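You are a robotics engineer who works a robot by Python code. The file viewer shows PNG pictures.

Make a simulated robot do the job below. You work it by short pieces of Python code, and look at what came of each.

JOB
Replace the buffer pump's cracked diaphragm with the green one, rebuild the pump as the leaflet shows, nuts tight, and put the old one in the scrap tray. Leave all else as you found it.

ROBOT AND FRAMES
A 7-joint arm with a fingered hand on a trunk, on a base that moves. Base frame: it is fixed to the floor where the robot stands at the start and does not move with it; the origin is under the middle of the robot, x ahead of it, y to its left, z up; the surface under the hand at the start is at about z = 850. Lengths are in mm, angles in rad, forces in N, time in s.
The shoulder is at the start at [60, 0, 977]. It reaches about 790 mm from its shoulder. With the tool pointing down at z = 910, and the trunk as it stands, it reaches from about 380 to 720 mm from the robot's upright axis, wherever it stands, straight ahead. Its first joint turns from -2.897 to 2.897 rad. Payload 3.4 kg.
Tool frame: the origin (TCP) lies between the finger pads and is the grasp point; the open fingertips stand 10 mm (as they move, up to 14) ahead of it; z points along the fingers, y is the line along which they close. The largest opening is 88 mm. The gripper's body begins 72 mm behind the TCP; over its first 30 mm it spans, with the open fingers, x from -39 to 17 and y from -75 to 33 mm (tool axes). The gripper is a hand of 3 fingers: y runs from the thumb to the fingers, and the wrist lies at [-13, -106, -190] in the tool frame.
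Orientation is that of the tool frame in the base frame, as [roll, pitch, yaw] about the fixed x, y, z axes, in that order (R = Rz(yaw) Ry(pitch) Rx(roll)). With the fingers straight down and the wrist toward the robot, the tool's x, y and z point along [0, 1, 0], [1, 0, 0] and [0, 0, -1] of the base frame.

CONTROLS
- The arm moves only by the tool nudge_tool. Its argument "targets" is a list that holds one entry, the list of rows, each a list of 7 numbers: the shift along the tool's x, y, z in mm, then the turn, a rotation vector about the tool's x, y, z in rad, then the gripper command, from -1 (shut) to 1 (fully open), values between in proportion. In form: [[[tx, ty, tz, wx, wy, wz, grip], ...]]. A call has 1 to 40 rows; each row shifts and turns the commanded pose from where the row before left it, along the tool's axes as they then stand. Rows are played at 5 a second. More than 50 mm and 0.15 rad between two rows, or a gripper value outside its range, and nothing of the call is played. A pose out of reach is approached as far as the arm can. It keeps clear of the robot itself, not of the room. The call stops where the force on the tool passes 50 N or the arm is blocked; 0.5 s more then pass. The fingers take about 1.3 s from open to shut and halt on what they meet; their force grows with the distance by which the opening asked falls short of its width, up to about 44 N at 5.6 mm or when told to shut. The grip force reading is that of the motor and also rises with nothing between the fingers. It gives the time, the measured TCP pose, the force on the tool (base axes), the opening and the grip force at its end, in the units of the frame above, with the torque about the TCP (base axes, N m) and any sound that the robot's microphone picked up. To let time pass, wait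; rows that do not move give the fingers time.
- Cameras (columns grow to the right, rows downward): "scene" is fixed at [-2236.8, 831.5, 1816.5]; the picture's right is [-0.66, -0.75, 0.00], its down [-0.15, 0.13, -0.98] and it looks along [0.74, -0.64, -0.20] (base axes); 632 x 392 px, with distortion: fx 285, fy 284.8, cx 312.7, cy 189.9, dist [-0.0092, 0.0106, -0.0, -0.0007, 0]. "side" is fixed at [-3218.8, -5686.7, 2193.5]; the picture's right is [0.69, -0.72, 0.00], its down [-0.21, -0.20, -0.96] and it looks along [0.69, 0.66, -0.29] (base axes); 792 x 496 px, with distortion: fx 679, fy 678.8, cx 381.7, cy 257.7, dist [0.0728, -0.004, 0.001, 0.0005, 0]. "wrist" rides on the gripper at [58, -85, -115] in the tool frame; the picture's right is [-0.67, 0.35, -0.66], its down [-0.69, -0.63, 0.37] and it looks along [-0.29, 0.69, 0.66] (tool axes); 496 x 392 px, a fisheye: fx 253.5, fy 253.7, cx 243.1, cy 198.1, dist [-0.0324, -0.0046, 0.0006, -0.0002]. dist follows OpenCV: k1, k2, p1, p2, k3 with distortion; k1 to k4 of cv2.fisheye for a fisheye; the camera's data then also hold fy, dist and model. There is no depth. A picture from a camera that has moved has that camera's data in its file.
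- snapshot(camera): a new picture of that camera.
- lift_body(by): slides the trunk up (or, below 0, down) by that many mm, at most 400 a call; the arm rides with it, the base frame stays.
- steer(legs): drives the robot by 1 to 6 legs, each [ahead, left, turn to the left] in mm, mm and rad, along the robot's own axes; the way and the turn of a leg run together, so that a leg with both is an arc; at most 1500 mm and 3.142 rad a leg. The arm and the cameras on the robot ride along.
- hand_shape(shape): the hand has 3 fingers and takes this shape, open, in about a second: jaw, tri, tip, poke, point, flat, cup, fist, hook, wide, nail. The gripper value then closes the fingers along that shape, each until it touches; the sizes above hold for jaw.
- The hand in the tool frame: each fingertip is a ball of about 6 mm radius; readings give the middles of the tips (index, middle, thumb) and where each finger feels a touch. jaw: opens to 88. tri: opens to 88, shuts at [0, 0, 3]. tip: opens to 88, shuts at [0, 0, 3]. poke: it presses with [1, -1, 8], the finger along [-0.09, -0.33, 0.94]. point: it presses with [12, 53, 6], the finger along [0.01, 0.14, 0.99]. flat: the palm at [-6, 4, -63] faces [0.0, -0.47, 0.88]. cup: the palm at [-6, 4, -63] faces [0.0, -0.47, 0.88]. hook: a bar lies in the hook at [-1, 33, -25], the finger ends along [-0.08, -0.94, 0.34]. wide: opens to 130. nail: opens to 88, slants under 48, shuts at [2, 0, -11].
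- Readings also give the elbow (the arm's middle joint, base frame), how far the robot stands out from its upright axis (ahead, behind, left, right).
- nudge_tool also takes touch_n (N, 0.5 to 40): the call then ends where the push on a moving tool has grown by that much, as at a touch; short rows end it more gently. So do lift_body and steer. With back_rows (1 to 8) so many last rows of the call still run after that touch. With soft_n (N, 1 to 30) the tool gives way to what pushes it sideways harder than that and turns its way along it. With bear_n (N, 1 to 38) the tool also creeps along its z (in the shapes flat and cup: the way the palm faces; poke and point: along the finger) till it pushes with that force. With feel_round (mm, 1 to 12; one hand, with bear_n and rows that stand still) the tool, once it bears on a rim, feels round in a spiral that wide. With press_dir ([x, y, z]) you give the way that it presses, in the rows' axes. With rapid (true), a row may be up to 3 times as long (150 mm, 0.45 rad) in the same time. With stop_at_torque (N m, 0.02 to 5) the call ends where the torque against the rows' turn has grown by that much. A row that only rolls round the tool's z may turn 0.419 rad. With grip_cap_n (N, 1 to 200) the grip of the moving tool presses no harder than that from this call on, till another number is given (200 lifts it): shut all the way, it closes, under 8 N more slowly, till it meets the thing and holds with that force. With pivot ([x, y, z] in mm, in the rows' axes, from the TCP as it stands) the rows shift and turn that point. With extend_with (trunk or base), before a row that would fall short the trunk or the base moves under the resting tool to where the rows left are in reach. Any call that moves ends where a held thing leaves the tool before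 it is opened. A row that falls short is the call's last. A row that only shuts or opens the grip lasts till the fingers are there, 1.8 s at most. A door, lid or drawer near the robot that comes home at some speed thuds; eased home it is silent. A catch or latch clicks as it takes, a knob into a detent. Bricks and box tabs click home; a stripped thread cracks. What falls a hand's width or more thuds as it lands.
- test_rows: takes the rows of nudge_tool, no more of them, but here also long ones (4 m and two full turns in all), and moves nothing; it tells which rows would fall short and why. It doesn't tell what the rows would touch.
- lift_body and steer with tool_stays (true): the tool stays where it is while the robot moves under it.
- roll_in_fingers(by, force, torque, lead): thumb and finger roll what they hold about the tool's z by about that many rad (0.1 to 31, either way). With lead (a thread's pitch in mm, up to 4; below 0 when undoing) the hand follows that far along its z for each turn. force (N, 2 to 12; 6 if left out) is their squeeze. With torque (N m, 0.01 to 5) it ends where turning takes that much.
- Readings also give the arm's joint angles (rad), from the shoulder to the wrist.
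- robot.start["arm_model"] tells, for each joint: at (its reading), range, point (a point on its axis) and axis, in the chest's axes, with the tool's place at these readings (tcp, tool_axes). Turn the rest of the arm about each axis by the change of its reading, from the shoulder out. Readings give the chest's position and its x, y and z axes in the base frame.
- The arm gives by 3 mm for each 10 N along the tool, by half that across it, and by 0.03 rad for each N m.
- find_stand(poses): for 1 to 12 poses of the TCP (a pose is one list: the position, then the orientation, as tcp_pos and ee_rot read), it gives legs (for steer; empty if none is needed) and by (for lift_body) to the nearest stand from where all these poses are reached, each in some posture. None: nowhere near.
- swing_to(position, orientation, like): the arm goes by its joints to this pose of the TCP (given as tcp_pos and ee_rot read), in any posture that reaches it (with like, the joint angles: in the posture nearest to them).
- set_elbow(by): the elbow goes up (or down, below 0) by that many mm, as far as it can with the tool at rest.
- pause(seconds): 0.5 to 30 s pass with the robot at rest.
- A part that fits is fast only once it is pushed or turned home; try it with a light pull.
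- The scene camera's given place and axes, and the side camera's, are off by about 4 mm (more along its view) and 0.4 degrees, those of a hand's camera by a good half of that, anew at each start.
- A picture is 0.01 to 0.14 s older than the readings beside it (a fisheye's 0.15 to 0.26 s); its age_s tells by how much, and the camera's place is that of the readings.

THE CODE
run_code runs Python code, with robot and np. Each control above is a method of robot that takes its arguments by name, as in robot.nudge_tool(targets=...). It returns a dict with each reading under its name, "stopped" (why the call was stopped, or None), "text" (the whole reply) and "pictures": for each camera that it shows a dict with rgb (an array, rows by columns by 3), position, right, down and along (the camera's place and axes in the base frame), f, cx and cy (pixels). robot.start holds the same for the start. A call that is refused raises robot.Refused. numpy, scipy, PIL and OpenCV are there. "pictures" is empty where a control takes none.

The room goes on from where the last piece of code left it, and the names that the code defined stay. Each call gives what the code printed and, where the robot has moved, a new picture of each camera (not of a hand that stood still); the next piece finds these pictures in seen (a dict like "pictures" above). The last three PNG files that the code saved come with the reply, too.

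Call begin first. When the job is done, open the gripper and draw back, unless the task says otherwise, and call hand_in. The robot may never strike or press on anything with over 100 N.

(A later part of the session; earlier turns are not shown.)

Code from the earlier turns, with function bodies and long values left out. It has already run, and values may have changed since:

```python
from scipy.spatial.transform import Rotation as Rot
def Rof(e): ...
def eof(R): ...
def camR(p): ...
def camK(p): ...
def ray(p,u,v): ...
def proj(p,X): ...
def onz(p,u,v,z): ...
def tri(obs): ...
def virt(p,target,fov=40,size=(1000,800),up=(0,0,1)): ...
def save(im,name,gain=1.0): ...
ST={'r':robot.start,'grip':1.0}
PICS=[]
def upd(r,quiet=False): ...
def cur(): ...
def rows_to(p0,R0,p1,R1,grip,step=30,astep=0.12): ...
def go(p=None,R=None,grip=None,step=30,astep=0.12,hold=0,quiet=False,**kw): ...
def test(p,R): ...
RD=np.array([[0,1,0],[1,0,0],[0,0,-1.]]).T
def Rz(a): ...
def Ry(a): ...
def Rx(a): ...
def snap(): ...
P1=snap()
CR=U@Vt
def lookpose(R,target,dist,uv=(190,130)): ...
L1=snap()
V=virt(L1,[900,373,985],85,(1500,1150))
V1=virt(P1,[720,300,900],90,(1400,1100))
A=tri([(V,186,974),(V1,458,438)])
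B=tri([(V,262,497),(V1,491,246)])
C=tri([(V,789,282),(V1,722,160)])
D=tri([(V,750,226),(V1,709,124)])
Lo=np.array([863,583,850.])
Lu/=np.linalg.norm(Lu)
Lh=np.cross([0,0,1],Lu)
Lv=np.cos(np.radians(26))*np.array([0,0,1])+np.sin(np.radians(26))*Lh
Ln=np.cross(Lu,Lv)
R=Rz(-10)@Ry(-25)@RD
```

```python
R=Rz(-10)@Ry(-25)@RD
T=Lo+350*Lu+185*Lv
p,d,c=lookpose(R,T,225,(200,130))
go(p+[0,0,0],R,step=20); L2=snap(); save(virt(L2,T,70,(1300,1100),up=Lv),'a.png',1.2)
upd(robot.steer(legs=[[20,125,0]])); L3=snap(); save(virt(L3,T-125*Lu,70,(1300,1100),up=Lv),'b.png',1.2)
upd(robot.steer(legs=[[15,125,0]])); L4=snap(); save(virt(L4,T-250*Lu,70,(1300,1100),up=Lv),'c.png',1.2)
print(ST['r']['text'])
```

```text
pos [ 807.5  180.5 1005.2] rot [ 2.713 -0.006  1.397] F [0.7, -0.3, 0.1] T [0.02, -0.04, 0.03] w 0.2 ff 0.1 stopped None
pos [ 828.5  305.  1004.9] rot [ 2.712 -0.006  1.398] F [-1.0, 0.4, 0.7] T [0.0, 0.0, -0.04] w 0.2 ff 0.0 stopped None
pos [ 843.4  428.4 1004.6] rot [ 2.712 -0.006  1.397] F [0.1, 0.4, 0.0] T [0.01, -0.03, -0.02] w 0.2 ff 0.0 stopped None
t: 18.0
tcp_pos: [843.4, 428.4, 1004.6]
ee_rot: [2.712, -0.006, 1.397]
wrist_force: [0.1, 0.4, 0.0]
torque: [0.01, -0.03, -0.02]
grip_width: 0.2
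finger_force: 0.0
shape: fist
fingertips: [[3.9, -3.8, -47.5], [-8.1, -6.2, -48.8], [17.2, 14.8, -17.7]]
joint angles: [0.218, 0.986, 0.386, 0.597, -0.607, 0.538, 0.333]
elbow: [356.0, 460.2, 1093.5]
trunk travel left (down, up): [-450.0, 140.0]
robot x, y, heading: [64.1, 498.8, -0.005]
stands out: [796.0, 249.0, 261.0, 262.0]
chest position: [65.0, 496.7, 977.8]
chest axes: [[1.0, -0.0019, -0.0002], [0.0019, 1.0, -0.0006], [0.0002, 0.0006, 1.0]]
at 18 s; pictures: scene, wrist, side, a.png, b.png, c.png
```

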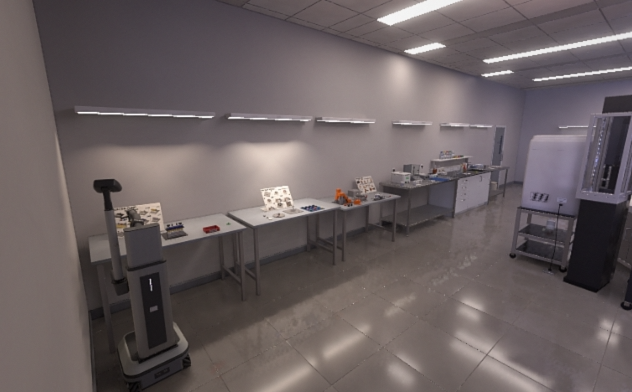

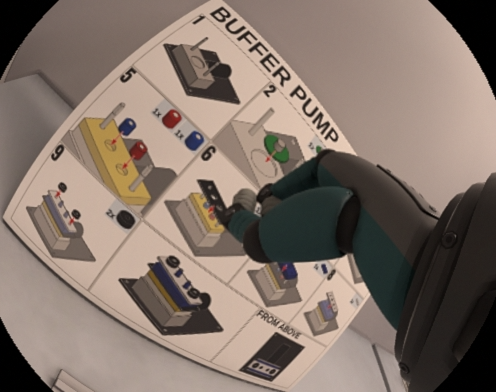

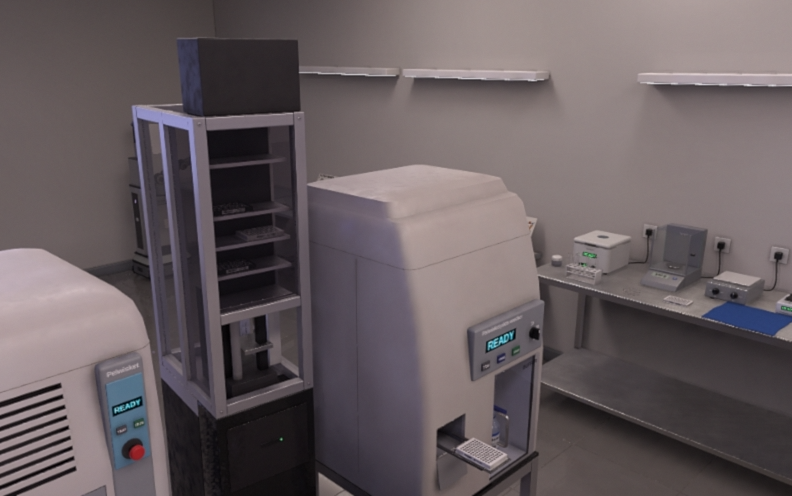

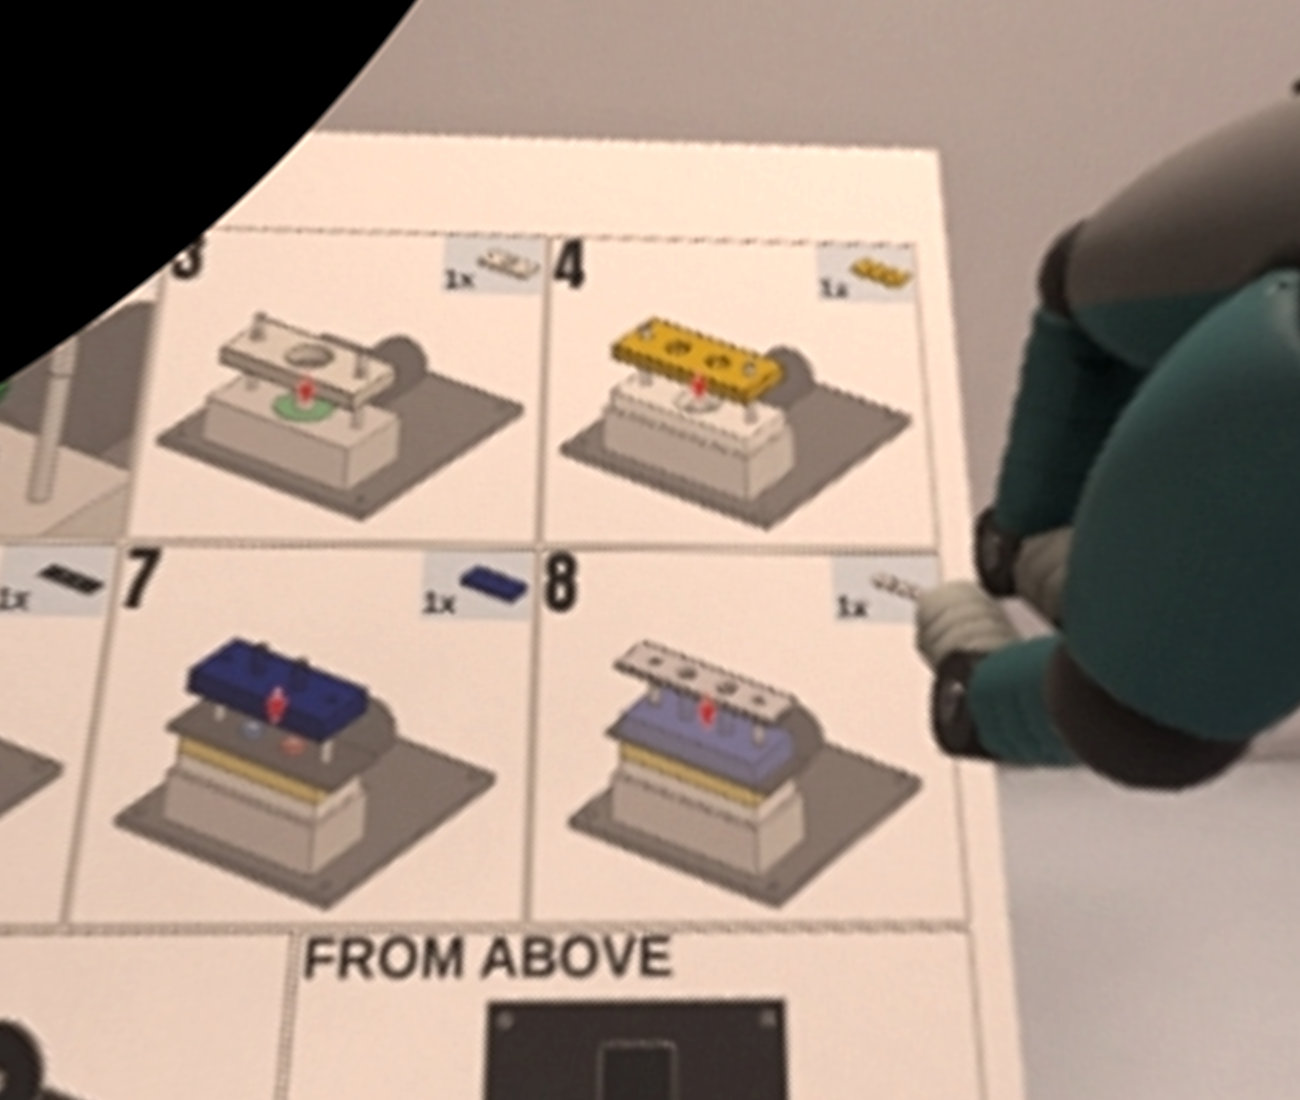

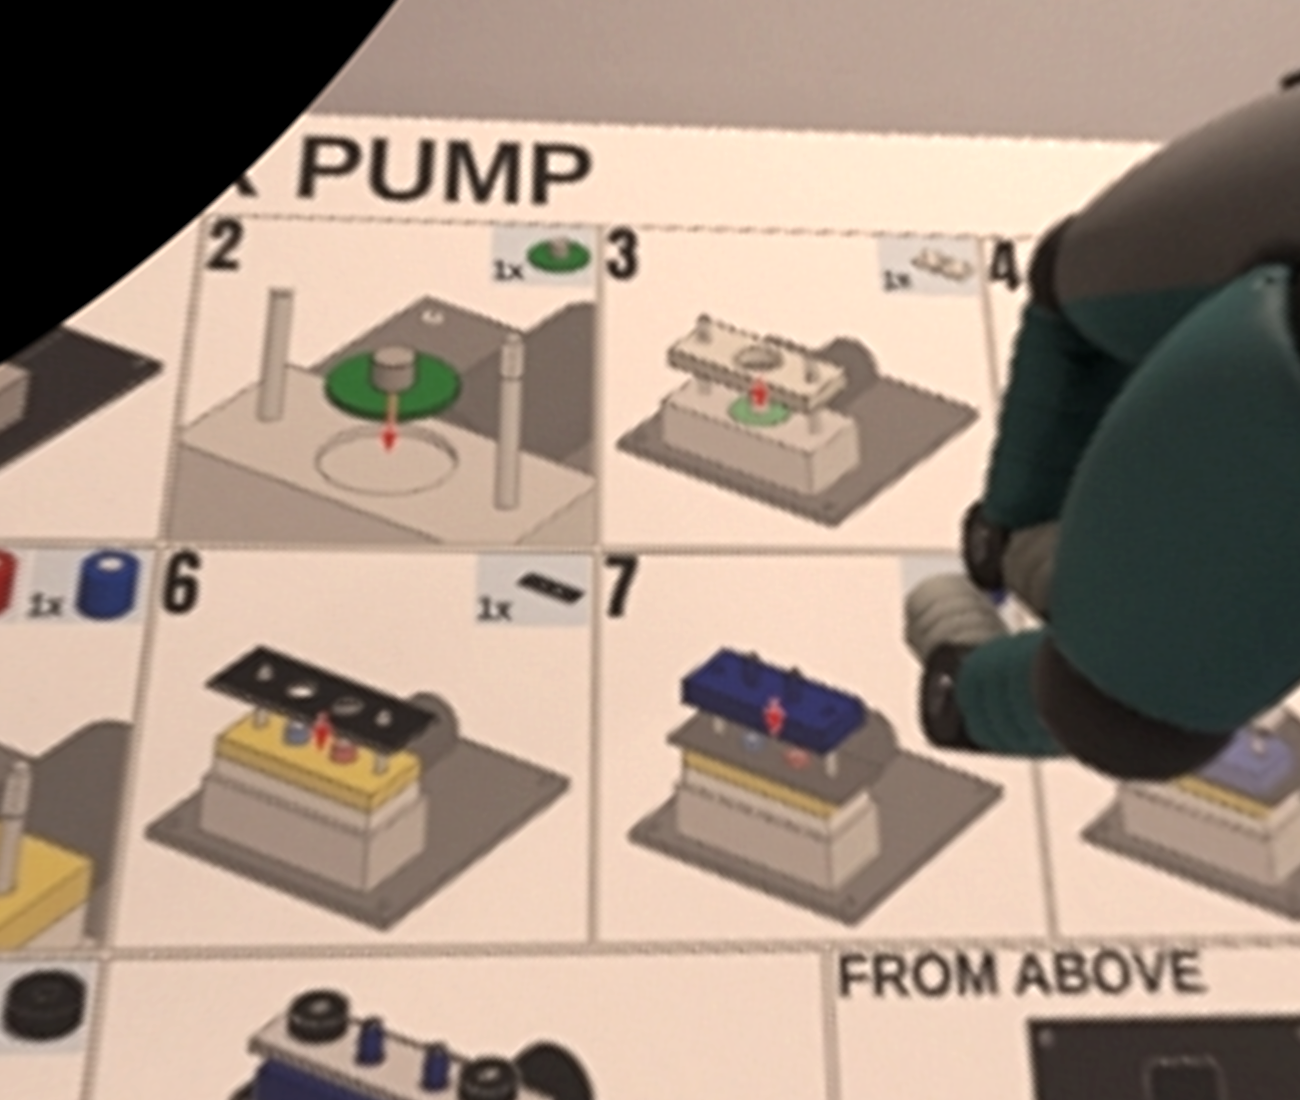

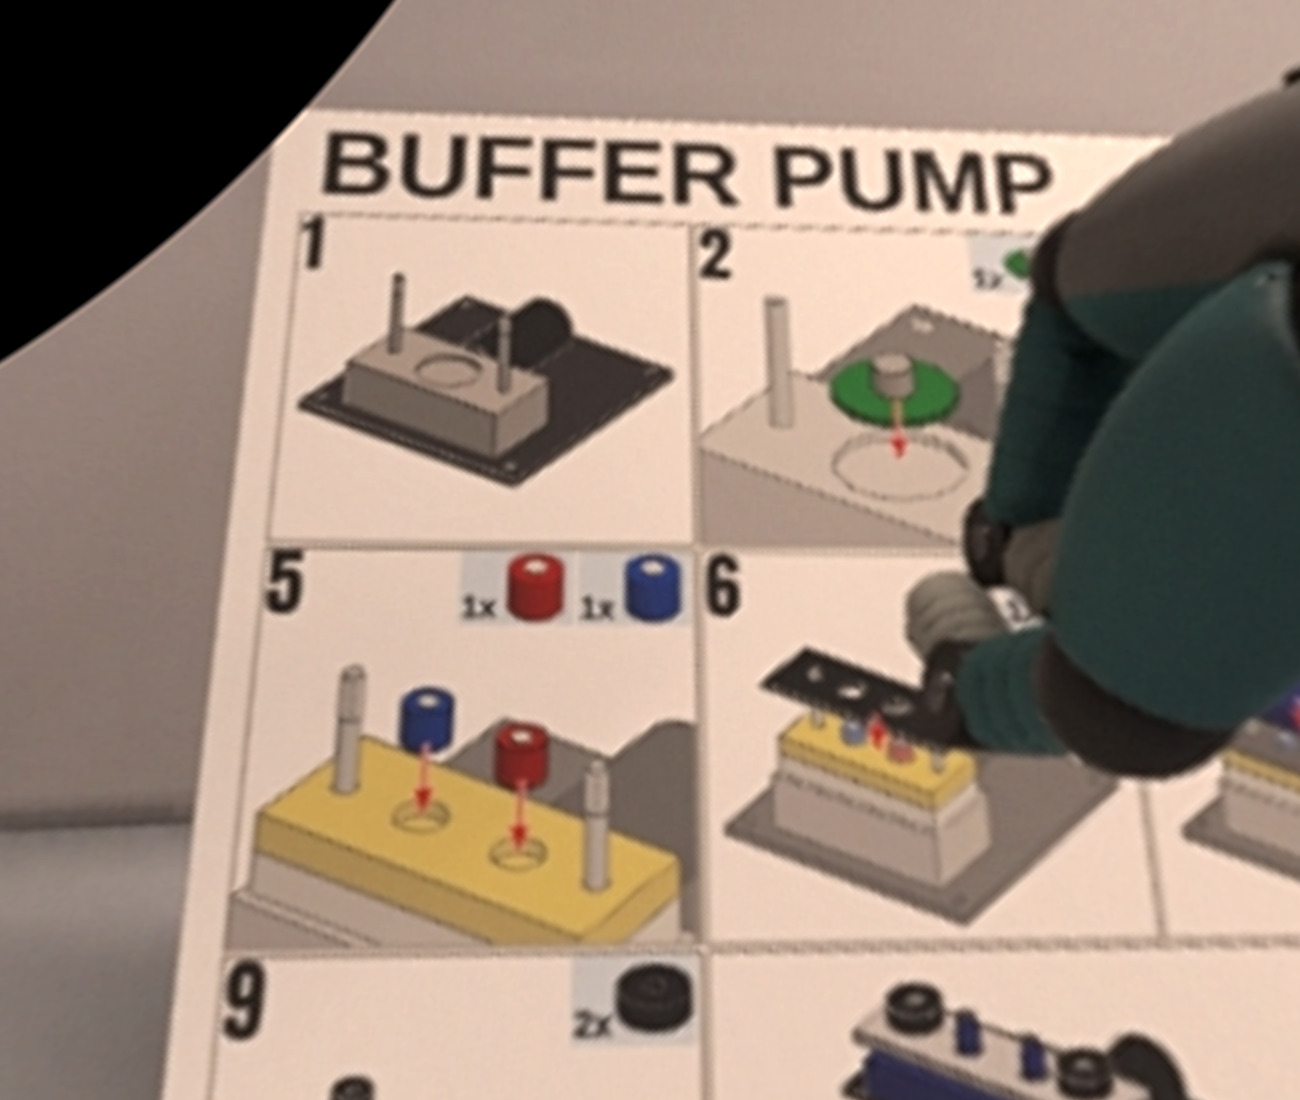

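```python
go([650,430,1060],Rz(-10)@Ry(-10)@RD)
upd(robot.steer(legs=[[-30,-250,0]]))
go([640,340,1020],RD)
Q1=snap(); save(virt(Q1,[710,405,850],60,(1200,900)),'a.png',1.2)
print(ST['r']['robot x, y, heading'])
```

```text
pos [ 646.9  429.3 1059.6] rot [ 2.962 -0.001  1.395] F [0.1, -1.6, -0.5] T [0.04, 0.03, -0.03] w 0.2 ff 0.0 stopped None
pos [ 617.6  185.8 1059.4] rot [2.962 0.    1.399] F [-0.6, 0.1, -0.3] T [-0.03, 0.01, -0.02] w 0.2 ff 0.1 stopped None
pos [ 641.5  339.6 1018.9] rot [-3.139  0.     1.567] F [0.4, -0.3, 0.1] T [-0.04, 0.02, -0.02] w 0.2 ff 0.0 stopped None
[30.2, 250.6, 0.006]
at 24 s; pictures: scene, wrist, side, a.png
```

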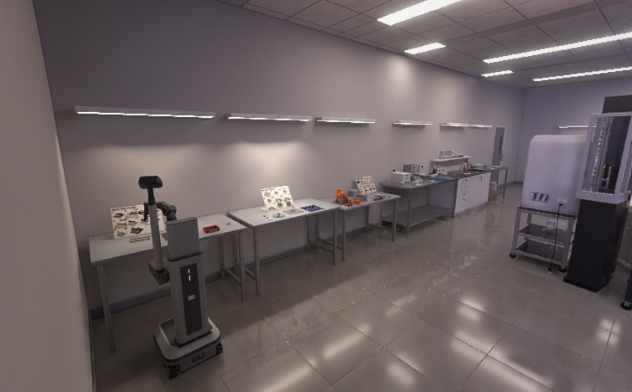

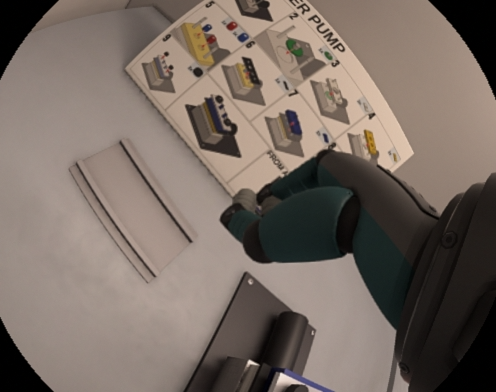

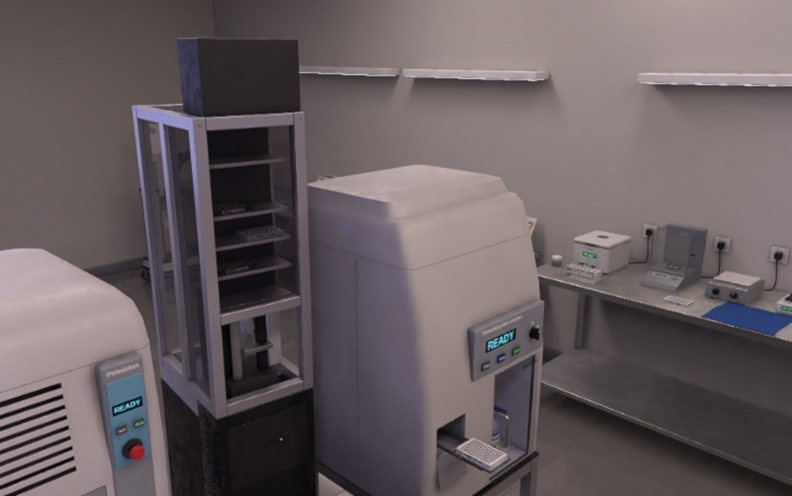

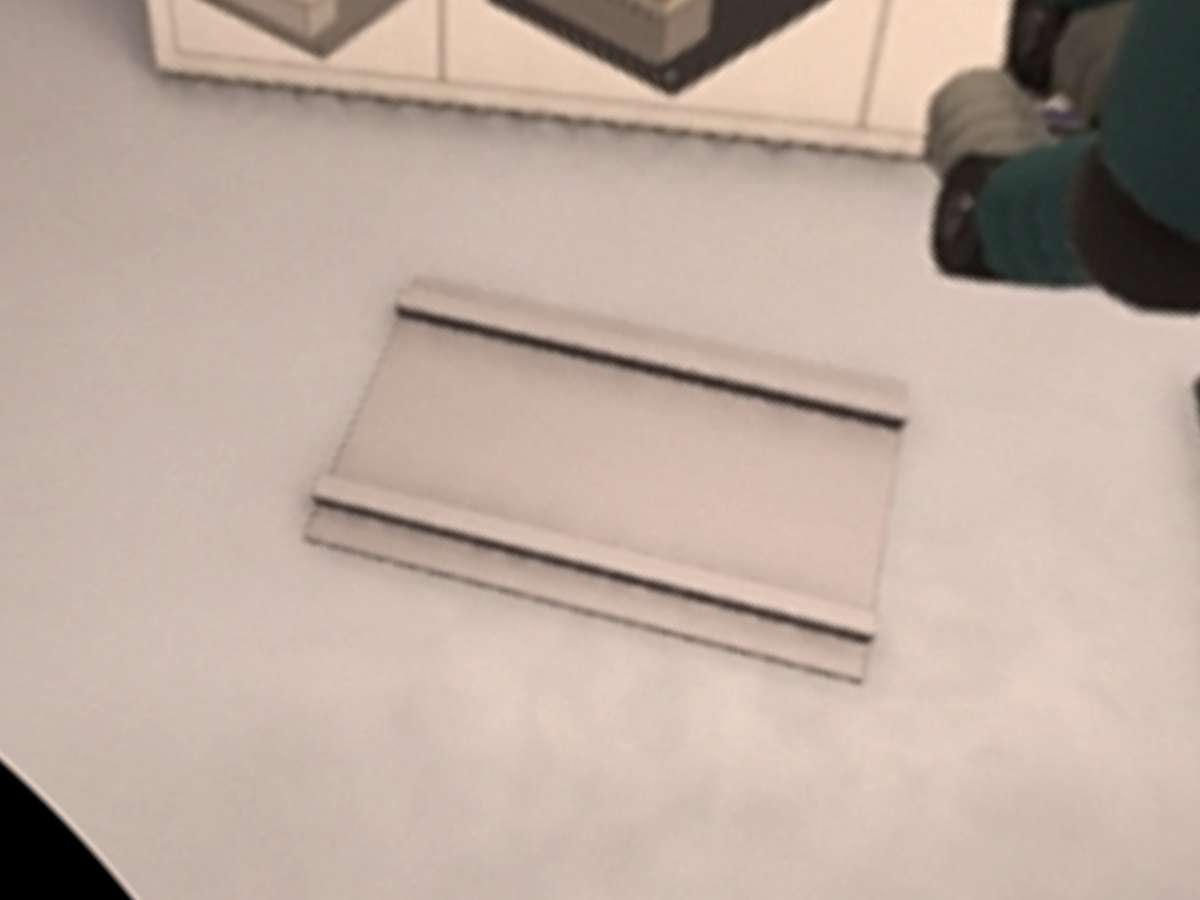

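```python
go([600,300,1050],RD)
upd(robot.steer(legs=[[0,-100,0]]))
PC=np.array([582,125,950.])
VP=[]
for i,(R,dist,uv) in enumerate([(RD,210,(150,180)),(Rz(45)@RD,210,(150,180)),(Rz(-30)@Ry(-25)@RD,230,(170,150))]):
    p,d,c=lookpose(R,PC,dist,uv); print(p,c)
```

```text
pos [ 600.4  300.8 1051. ] rot [ 3.14  -0.002  1.576] F [-0.2, 0.1, -0.1] T [0.04, 0.02, 0.01] w 0.2 ff 0.1 stopped None
pos [ 600.2  200.3 1051.7] rot [ 3.14  -0.002  1.576] F [0.0, 0.6, 0.5] T [-0.02, -0.03, -0.03] w 0.2 ff 0.0 stopped None
[ 548.915   62.207 1008.747] [ 463.415  120.207 1123.247]
[ 603.006   57.204 1008.747] [ 501.537   37.759 1123.247]
[472.94  108.16  971.082] [ 392.925  221.329 1038.721]
at 27 s; pictures: scene, wrist, side
```

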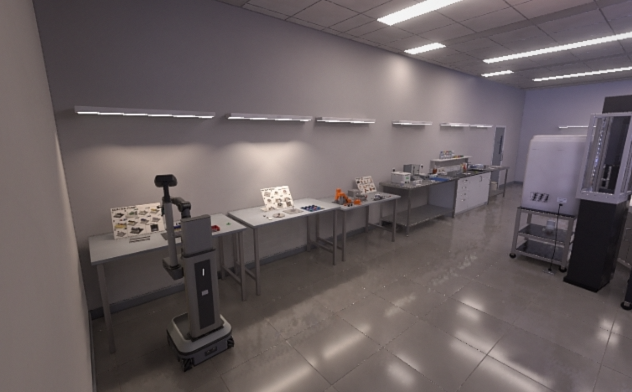

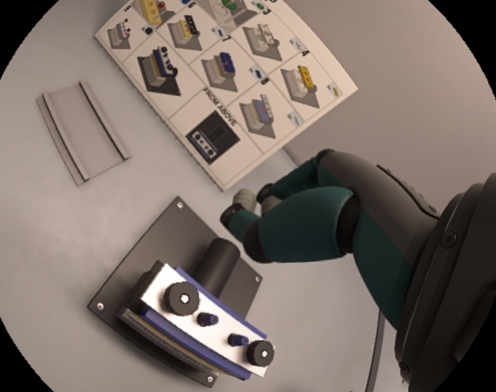

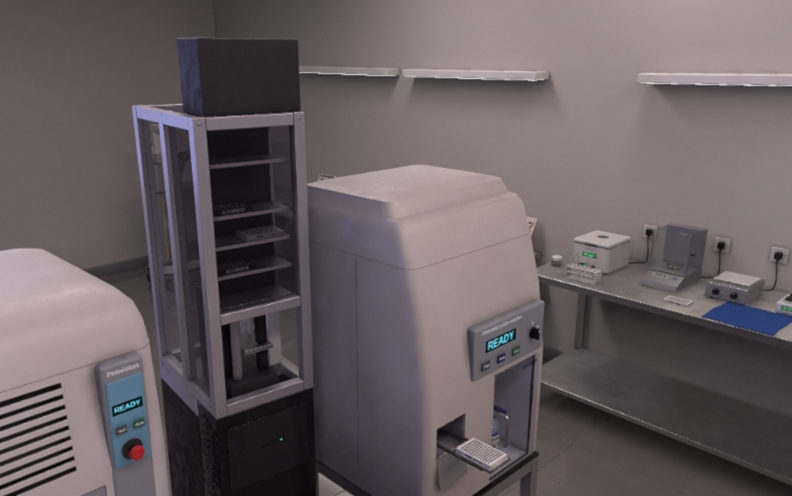

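```python
def snap():
    r=robot.snapshot(camera='wrist'); p=r['pictures']['wrist']; p['tcp'],p['R']=cur(); PICS.append(p); return p
VP=[snap()]
go([549,62,1050],RD); go([549,62,1010],RD,hold=2); VP.append(snap())
go([603,57,1010],Rz(45)@RD,hold=2); VP.append(snap())
go([480,90,1020],RD)
go([473,108,960],Rz(-30)@Ry(-25)@RD,hold=2); VP.append(snap())
VV=[virt(p,PC,60,(1300,1000)) for p in VP]
for v,n in zip(VV[1:],'abc'): save(v,n+'.png',1.3)
```

```text
pos [ 549.6   61.  1048. ] rot [ 3.14  -0.002  1.576] F [-0.7, -0.1, 0.2] T [-0.01, -0.02, 0.01] w 0.2 ff 0.0 stopped None
pos [ 549.2   62.4 1010.2] rot [ 3.137 -0.001  1.568] F [-0.6, 0.4, 0.3] T [-0.01, 0.0, 0.0] w 0.2 ff 0.0 stopped None
pos [ 602.1   57.1 1009. ] rot [-3.137 -0.001  2.356] F [0.0, 0.0, 0.6] T [0.0, -0.02, 0.02] w 0.2 ff 0.0 stopped None
pos [ 480.1   90.3 1021.4] rot [3.141 0.001 1.566] F [-0.8, -0.3, -0.4] T [0.0, 0.05, 0.0] w 0.2 ff 0.0 stopped None
pos [473.3 109.3 959.6] rot [2.708 0.    1.048] F [0.6, 0.0, 0.1] T [0.03, 0.02, -0.03] w 0.2 ff 0.0 stopped None
at 36 s; pictures: scene, wrist, side, a.png, b.png, c.png
```

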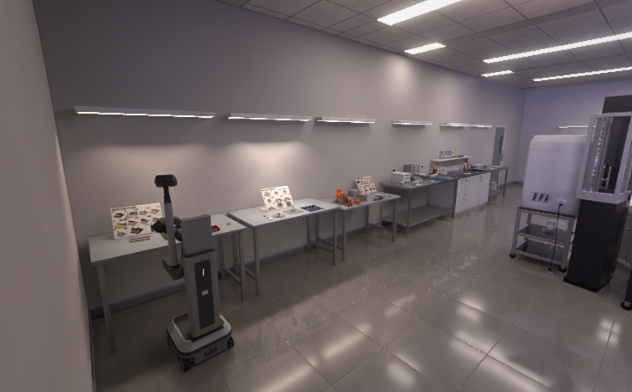

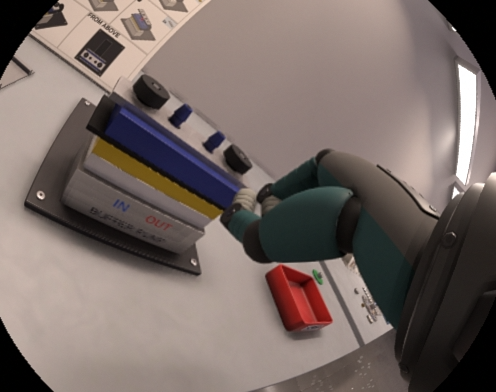

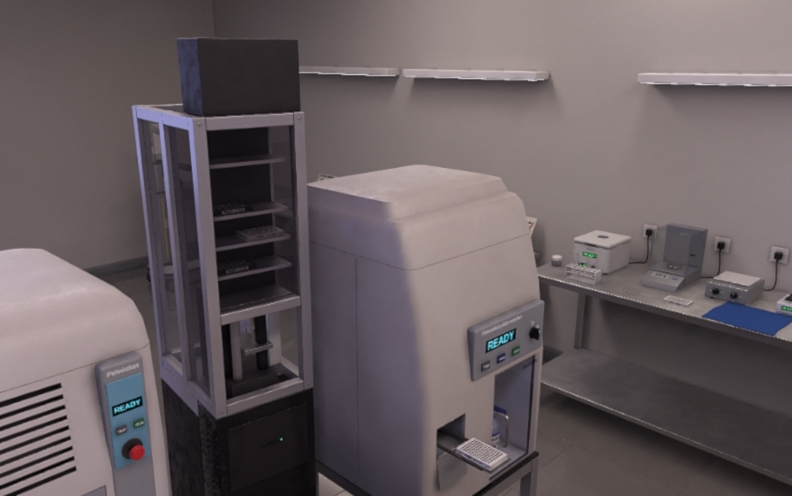

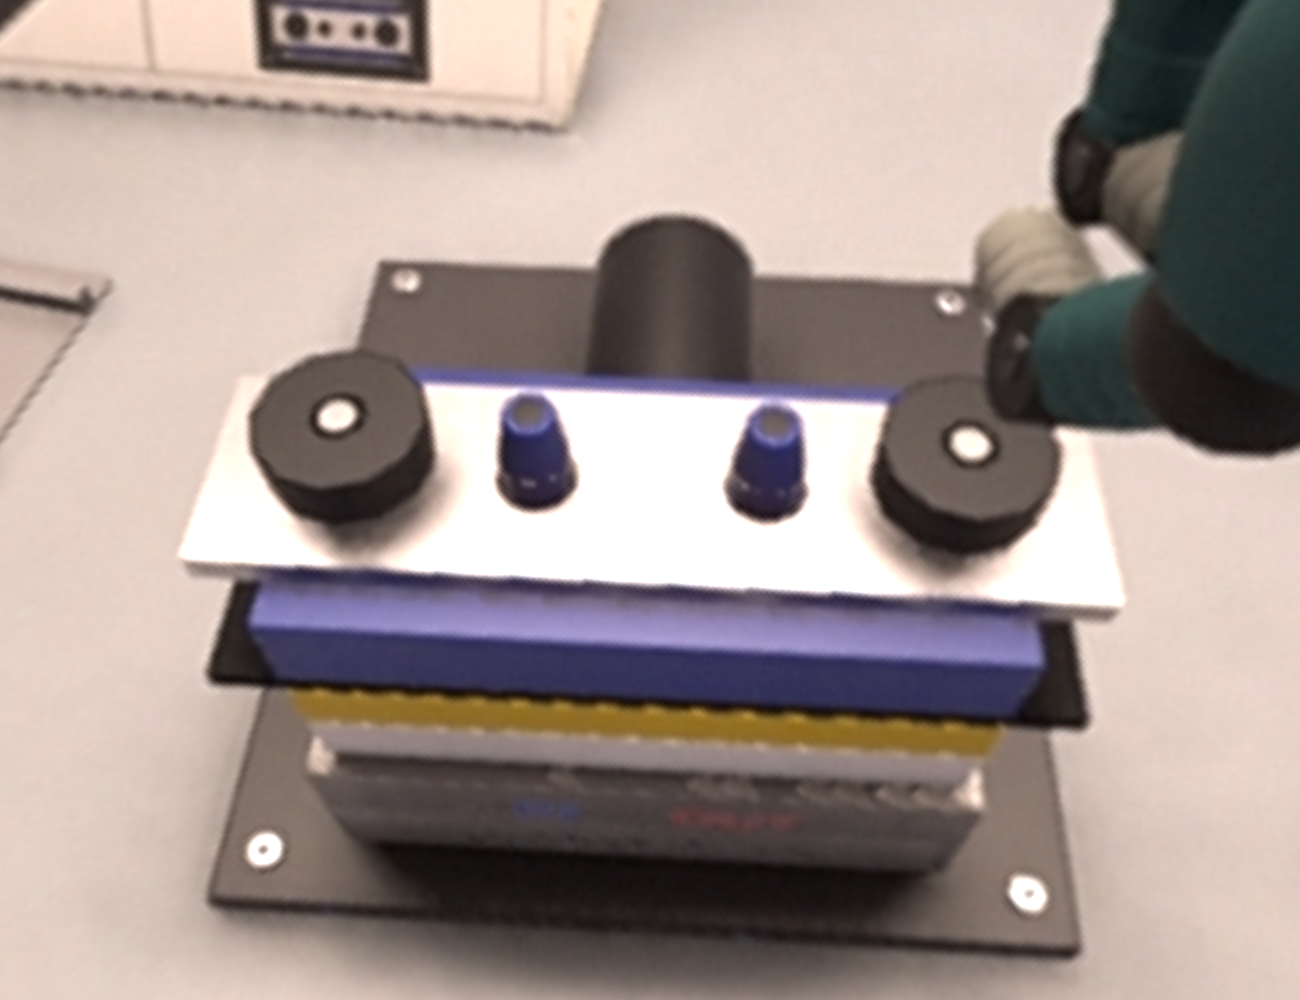

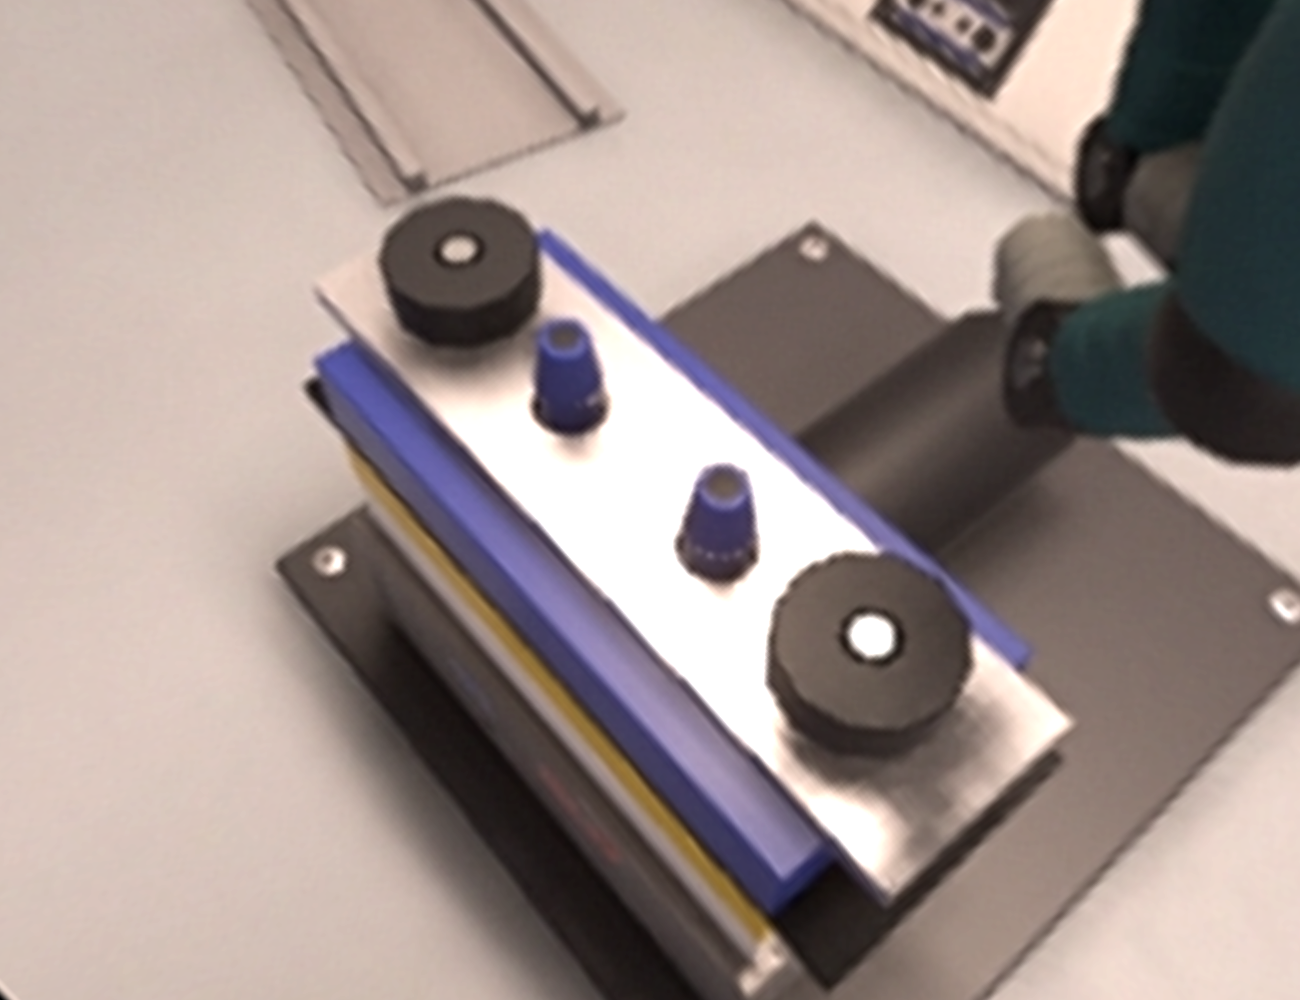

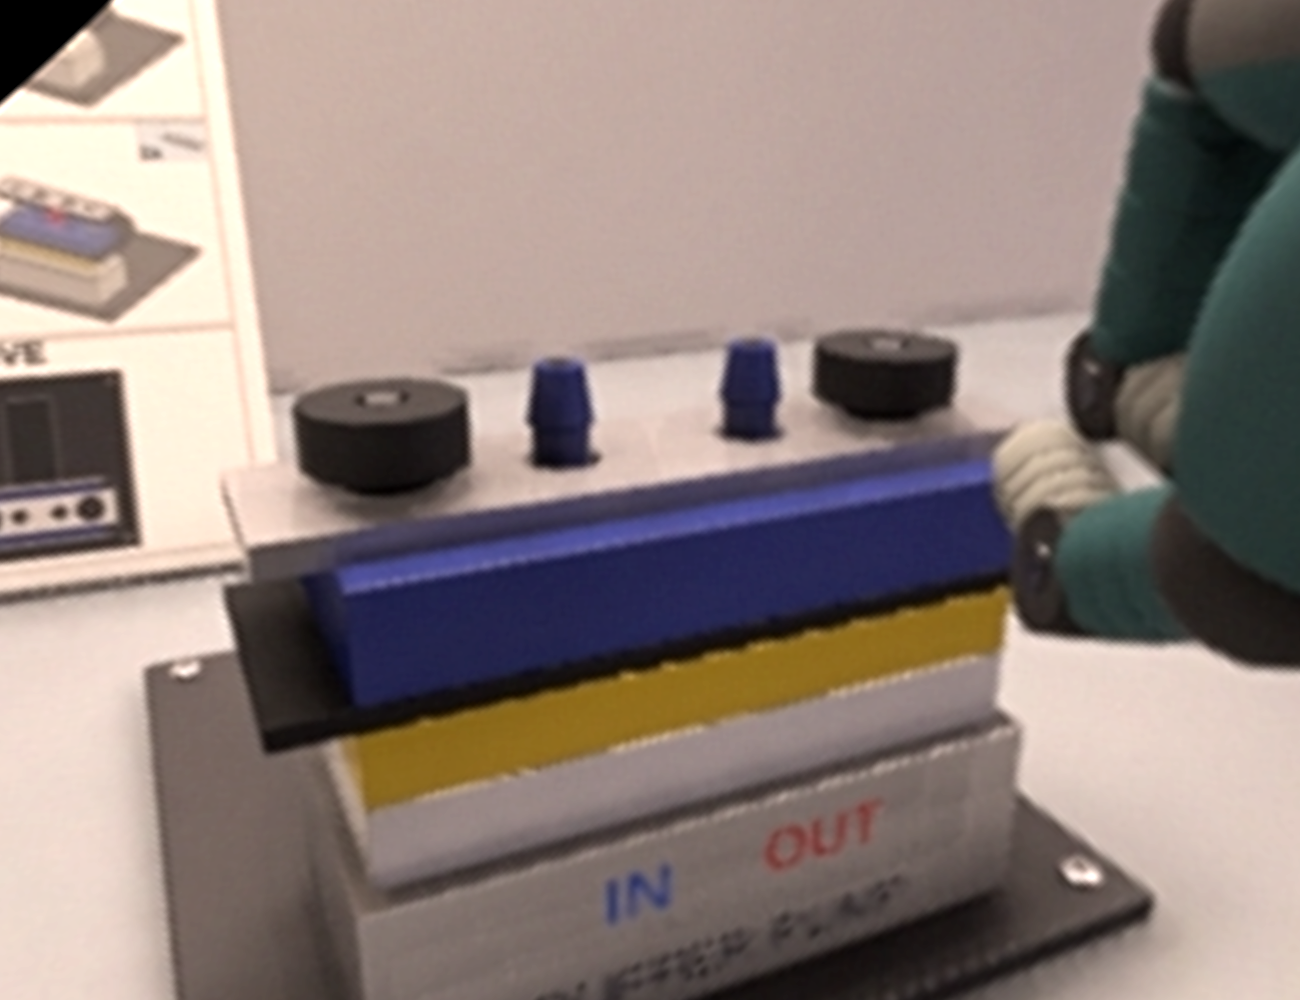

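```python
save(VV[0],'a.png',1.2)
O={
'studL':{1:(338,415),2:(459,248),3:(381,398)},
'studR':{1:(968,443),2:(872,635),3:(886,343)},
'portL':{1:(527,413),2:(563,337),3:(559,361)},
'portR':{1:(776,423),2:(723,484),3:(752,342)},
'scrFL':{1:(264,849),2:(328,561)},
'scrFR':{1:(1028,893),3:(1081,870)},
'scrBL':{1:(406,280),2:(814,248),3:(184,668)},
'scrBR':{1:(949,301),2:(1285,604)},
'clFL':{1:(180,558),2:(315,287),3:(249,547)},
'clFR':{1:(1125,603),2:(890,897)},
'clBL':{1:(241,379),3:(221,471)},
'blFL':{1:(249,627),2:(316,360),3:(345,588)},
'blFR':{1:(1045,665),2:(779,886)},
'gaFL':{1:(207,668),2:(304,383),3:(266,735)},
'gaFR':{1:(1089,709),2:(832,984)},
'yeFLb':{1:(311,724),3:(368,810)},
'yeFRb':{1:(989,757),3:(1001,651)},
'whFLb':{1:(331,757),3:(379,886)},
'boFL':{1:(307,769),3:(357,912)},
'boFR':{1:(985,807),3:(1020,726),2:(748,992)},
}
for k,o in O.items():
    X,e=tri([(VV[i],*uv) for i,uv in o.items()]); print(k,X,np.round(np.array(e).ravel(),0))
for p in VP: print(p['R'].T@(p['position']-p['tcp']), Rot.from_matrix(CR.T@p['R'].T@camR(p)).as_rotvec())
```

```text
studL [580.6   177.142 977.298] [-0. -7. -3.  2.  2.  3.]
studR [576.956  72.216 977.087] [ 3. -5. -5.  1. -0.  2.]
portL [579.037 144.869 980.549] [ 1. -6. -4.  1.  1.  3.]
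portR [577.929 104.384 980.36 ] [ 0. -6. -3.  2.  1.  2.]
scrFL [544.023 215.603 857.772] [-1. -3. -1.  2.]
scrFR [536.853  37.502 859.98 ] [-1. -1.  1.  0.]
scrBL [730.503 208.048 860.804] [ 1. -3. -2.  1. -0.  1.]
scrBR [726.863  30.9   858.128] [-0. -2. -1.  2.]
clFL [561.362 203.553 961.639] [ 3. -5. -4. -2.  3.  5.]
clFR [556.053  46.187 960.929] [-1. -2. -1.  3.]
clBL [599.21  202.296 962.811] [-2. -1.  2.  1.]
blFL [552.13  191.671 956.02 ] [ 1. -9. -5.  0.  4.  5.]
blFR [547.543  58.779 954.209] [-0. -1. -0.  1.]
gaFL [553.247 206.03  935.02 ] [ 0. -2. -1.  2. -1. -0.]
gaFR [548.171  45.156 935.187] [ 0.  1.  0. -1.]
yeFLb [550.369 191.432 917.885] [-5. -4.  7.  3.]
yeFRb [547.128  59.18  916.197] [-3. -3.  4.  1.]
whFLb [549.562 190.905 903.298] [-5. -4.  8.  3.]
boFL [547.267 195.549 901.72 ] [-4. -3.  6.  3.]
boFR [543.379  55.985 899.345] [-1. -4.  0.  1. -2.  3.]
[  59.471  -85.012 -113.517] [ 0.003  0.002 -0.002]
[  59.771  -86.247 -113.538] [ 0.     0.    -0.001]
[  56.738  -84.899 -115.155] [ 0.001  0.001 -0.003]
[  58.858  -84.89  -114.126] [ 0.001 -0.002  0.   ]
at 36 s; pictures: a.png
```

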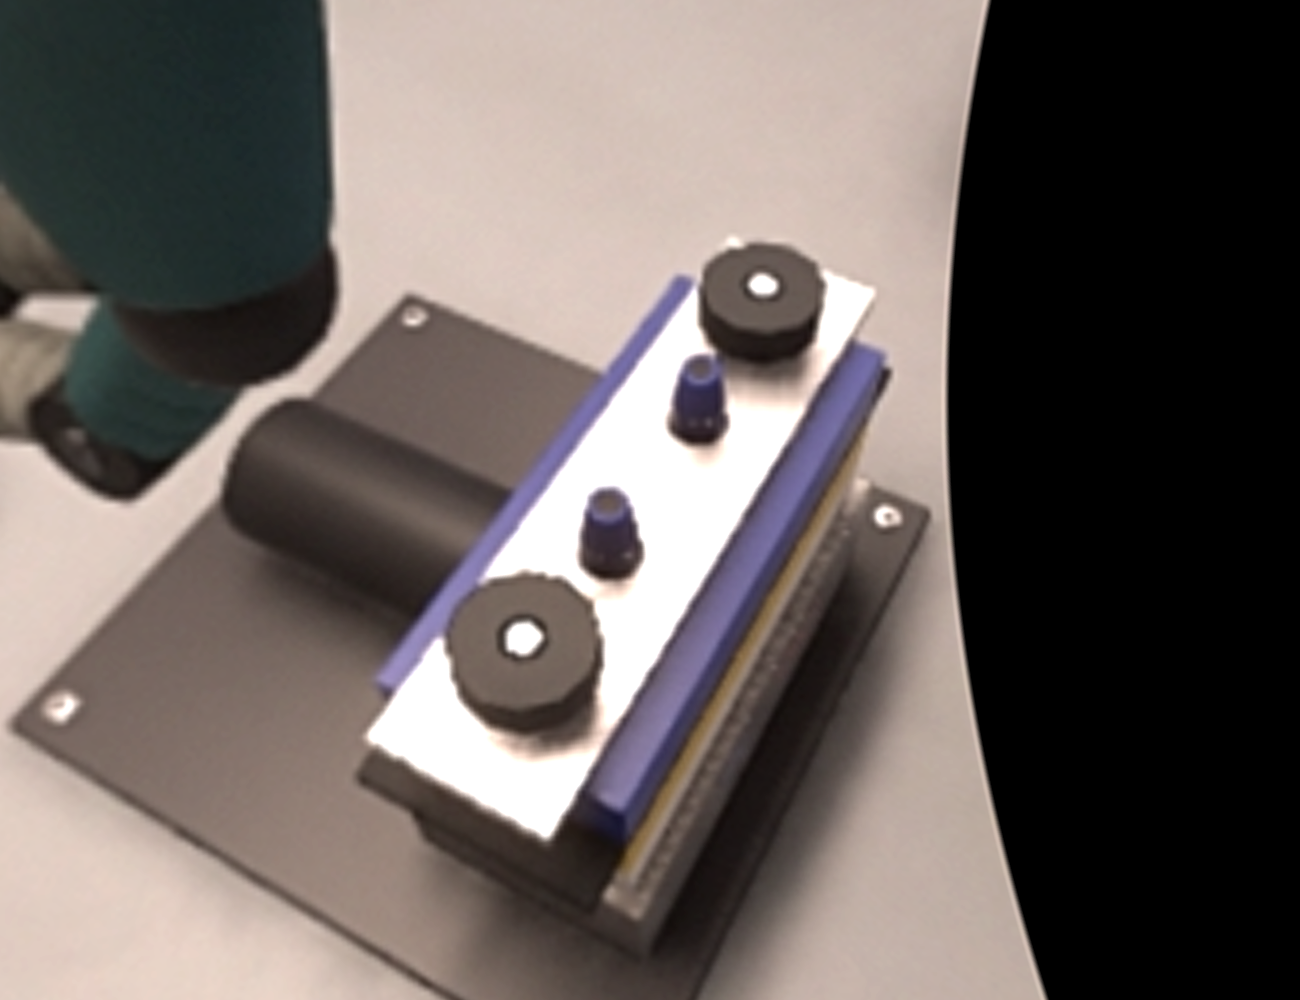

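```python
O['studL'][0]=(524,637);O['studR'][0]=(763,286);O['portL'][0]=(609,503);O['portR'][0]=(702,371)
O['scrBL'][0]=(62,706);O['scrBR'][0]=(414,316);O['scrFR'][0]=(887,516);O['clFL'][0]=(551,840);O['clBL'][0]=(365,738);O['clFR'][0]=(877,290)
O['blFL'][0]=(619,815);O['blFR'][0]=(887,354)
go([470,100,1030],RD)
go([520,-230,1030],Rz(-40)@RD,hold=2); G1=snap()
print(ST['r']['text'])
save(virt(G1,[580,-330,850],80,(1300,1000)),'a.png',1.2)
```

```text
pos [ 468.9   98.4 1031.1] rot [3.141 0.001 1.573] F [-0.8, -0.1, 0.1] T [0.0, 0.01, 0.0] w 0.2 ff 0.1 stopped None
pos [ 519.8 -230.1 1027.6] rot [-3.137  0.     0.872] F [-0.1, 0.0, 0.0] T [0.0, -0.02, 0.02] w 0.2 ff 0.0 stopped None
t: 41.6
tcp_pos: [519.8, -230.1, 1027.6]
ee_rot: [-3.137, 0.0, 0.872]
wrist_force: [-0.1, 0.0, 0.0]
mean force: [0.35, -0.84, 0.6]
torque: [0.0, -0.02, 0.02]
grip_width: 0.2
finger_force: 0.0
shape: fist
fingertips: [[3.9, -3.8, -47.5], [-8.1, -6.2, -48.8], [17.2, 14.8, -17.7]]
joint angles: [0.988, 0.506, 0.349, 1.105, -0.182, 0.915, 0.03]
elbow: [191.7, 25.4, 1189.5]
joints allow a turn about the tool's z of: [1.047, -0.873]
trunk travel left (down, up): [-450.0, 140.0]
robot x, y, heading: [36.3, 142.5, 0.003]
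stands out: [518.0, 249.0, 264.0, 417.0]
chest position: [34.8, 148.7, 976.6]
chest axes: [[1.0, 0.0039, 0.0003], [-0.0039, 1.0, 0.0], [-0.0003, 0.0, 1.0]]
at 42 s; pictures: scene, wrist, side, a.png
```

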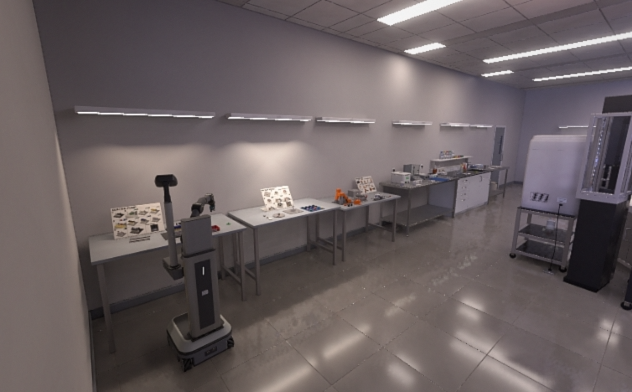

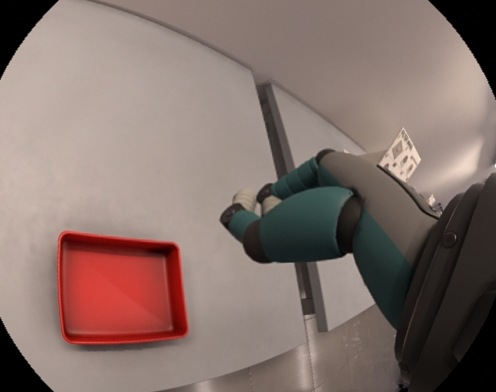

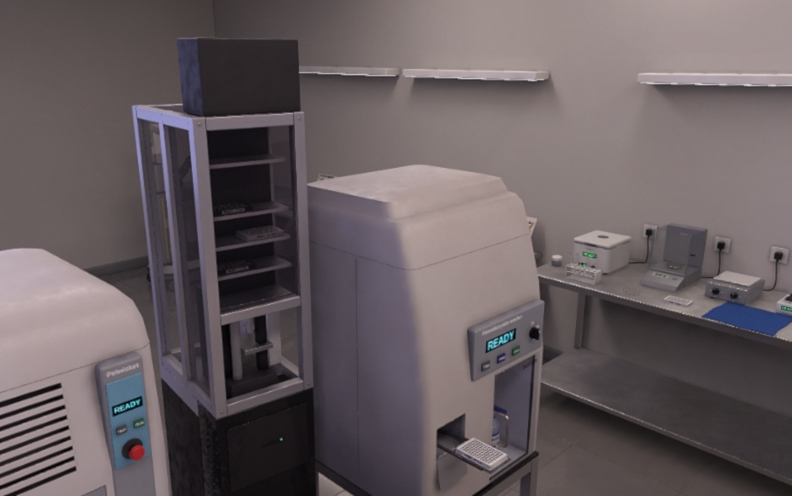

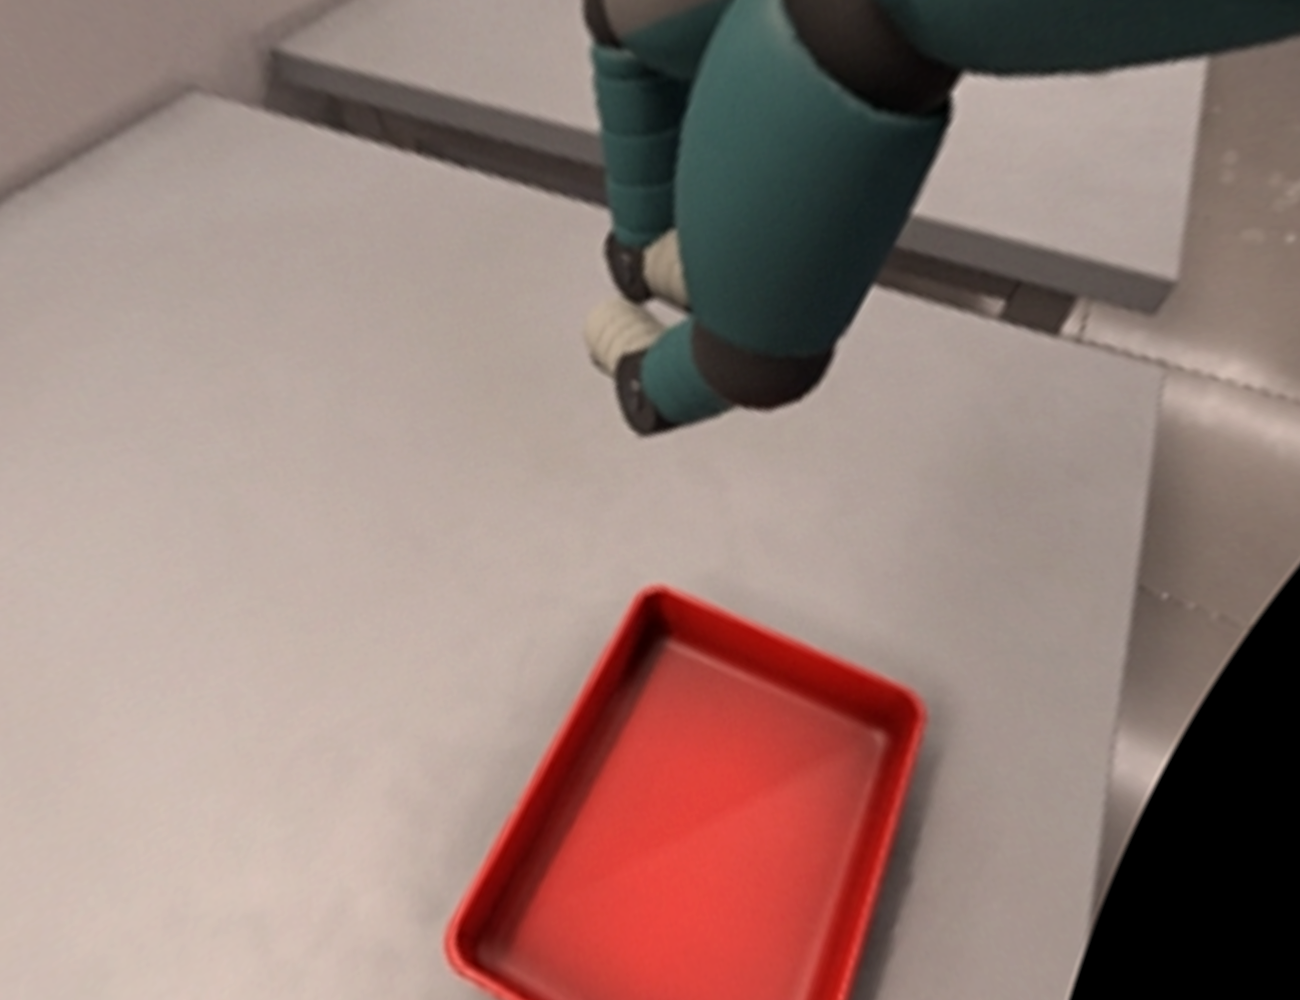

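```python
g=onz(VP[3],318,276,855); print(g)
print([onz(G1,*uv,880) for uv in [(60,232),(180,243),(188,338),(62,343)]])
R=Rz(-65)@RD
p,d,c=lookpose(R,g,280,(150,170)); print(p); test(p,R)
```

```text
[ 596.81  -426.831  855.   ]
[array([ 558.562, -132.436,  880.   ]), array([ 555.56 , -275.856,  880.   ]), array([ 441.452, -268.653,  880.   ]), array([ 447.947, -125.965,  880.   ])]
[ 498.265 -385.878  966.822]
would fall short: row 2 (row 2: the arm is stretched; short by 29.0 mm and 0.07 rad; the last pose is in reach with the trunk moved by 100.0 mm; with extend_with the robot looks for a place from which the rows are in reach)
fingertips at the last pose, as now bent (base frame): [[501.0, -380.0, 1017.0], [489.0, -383.0, 1018.0], [521.0, -392.0, 986.0]]
at 42 s; pictures: scene, wrist, side
```

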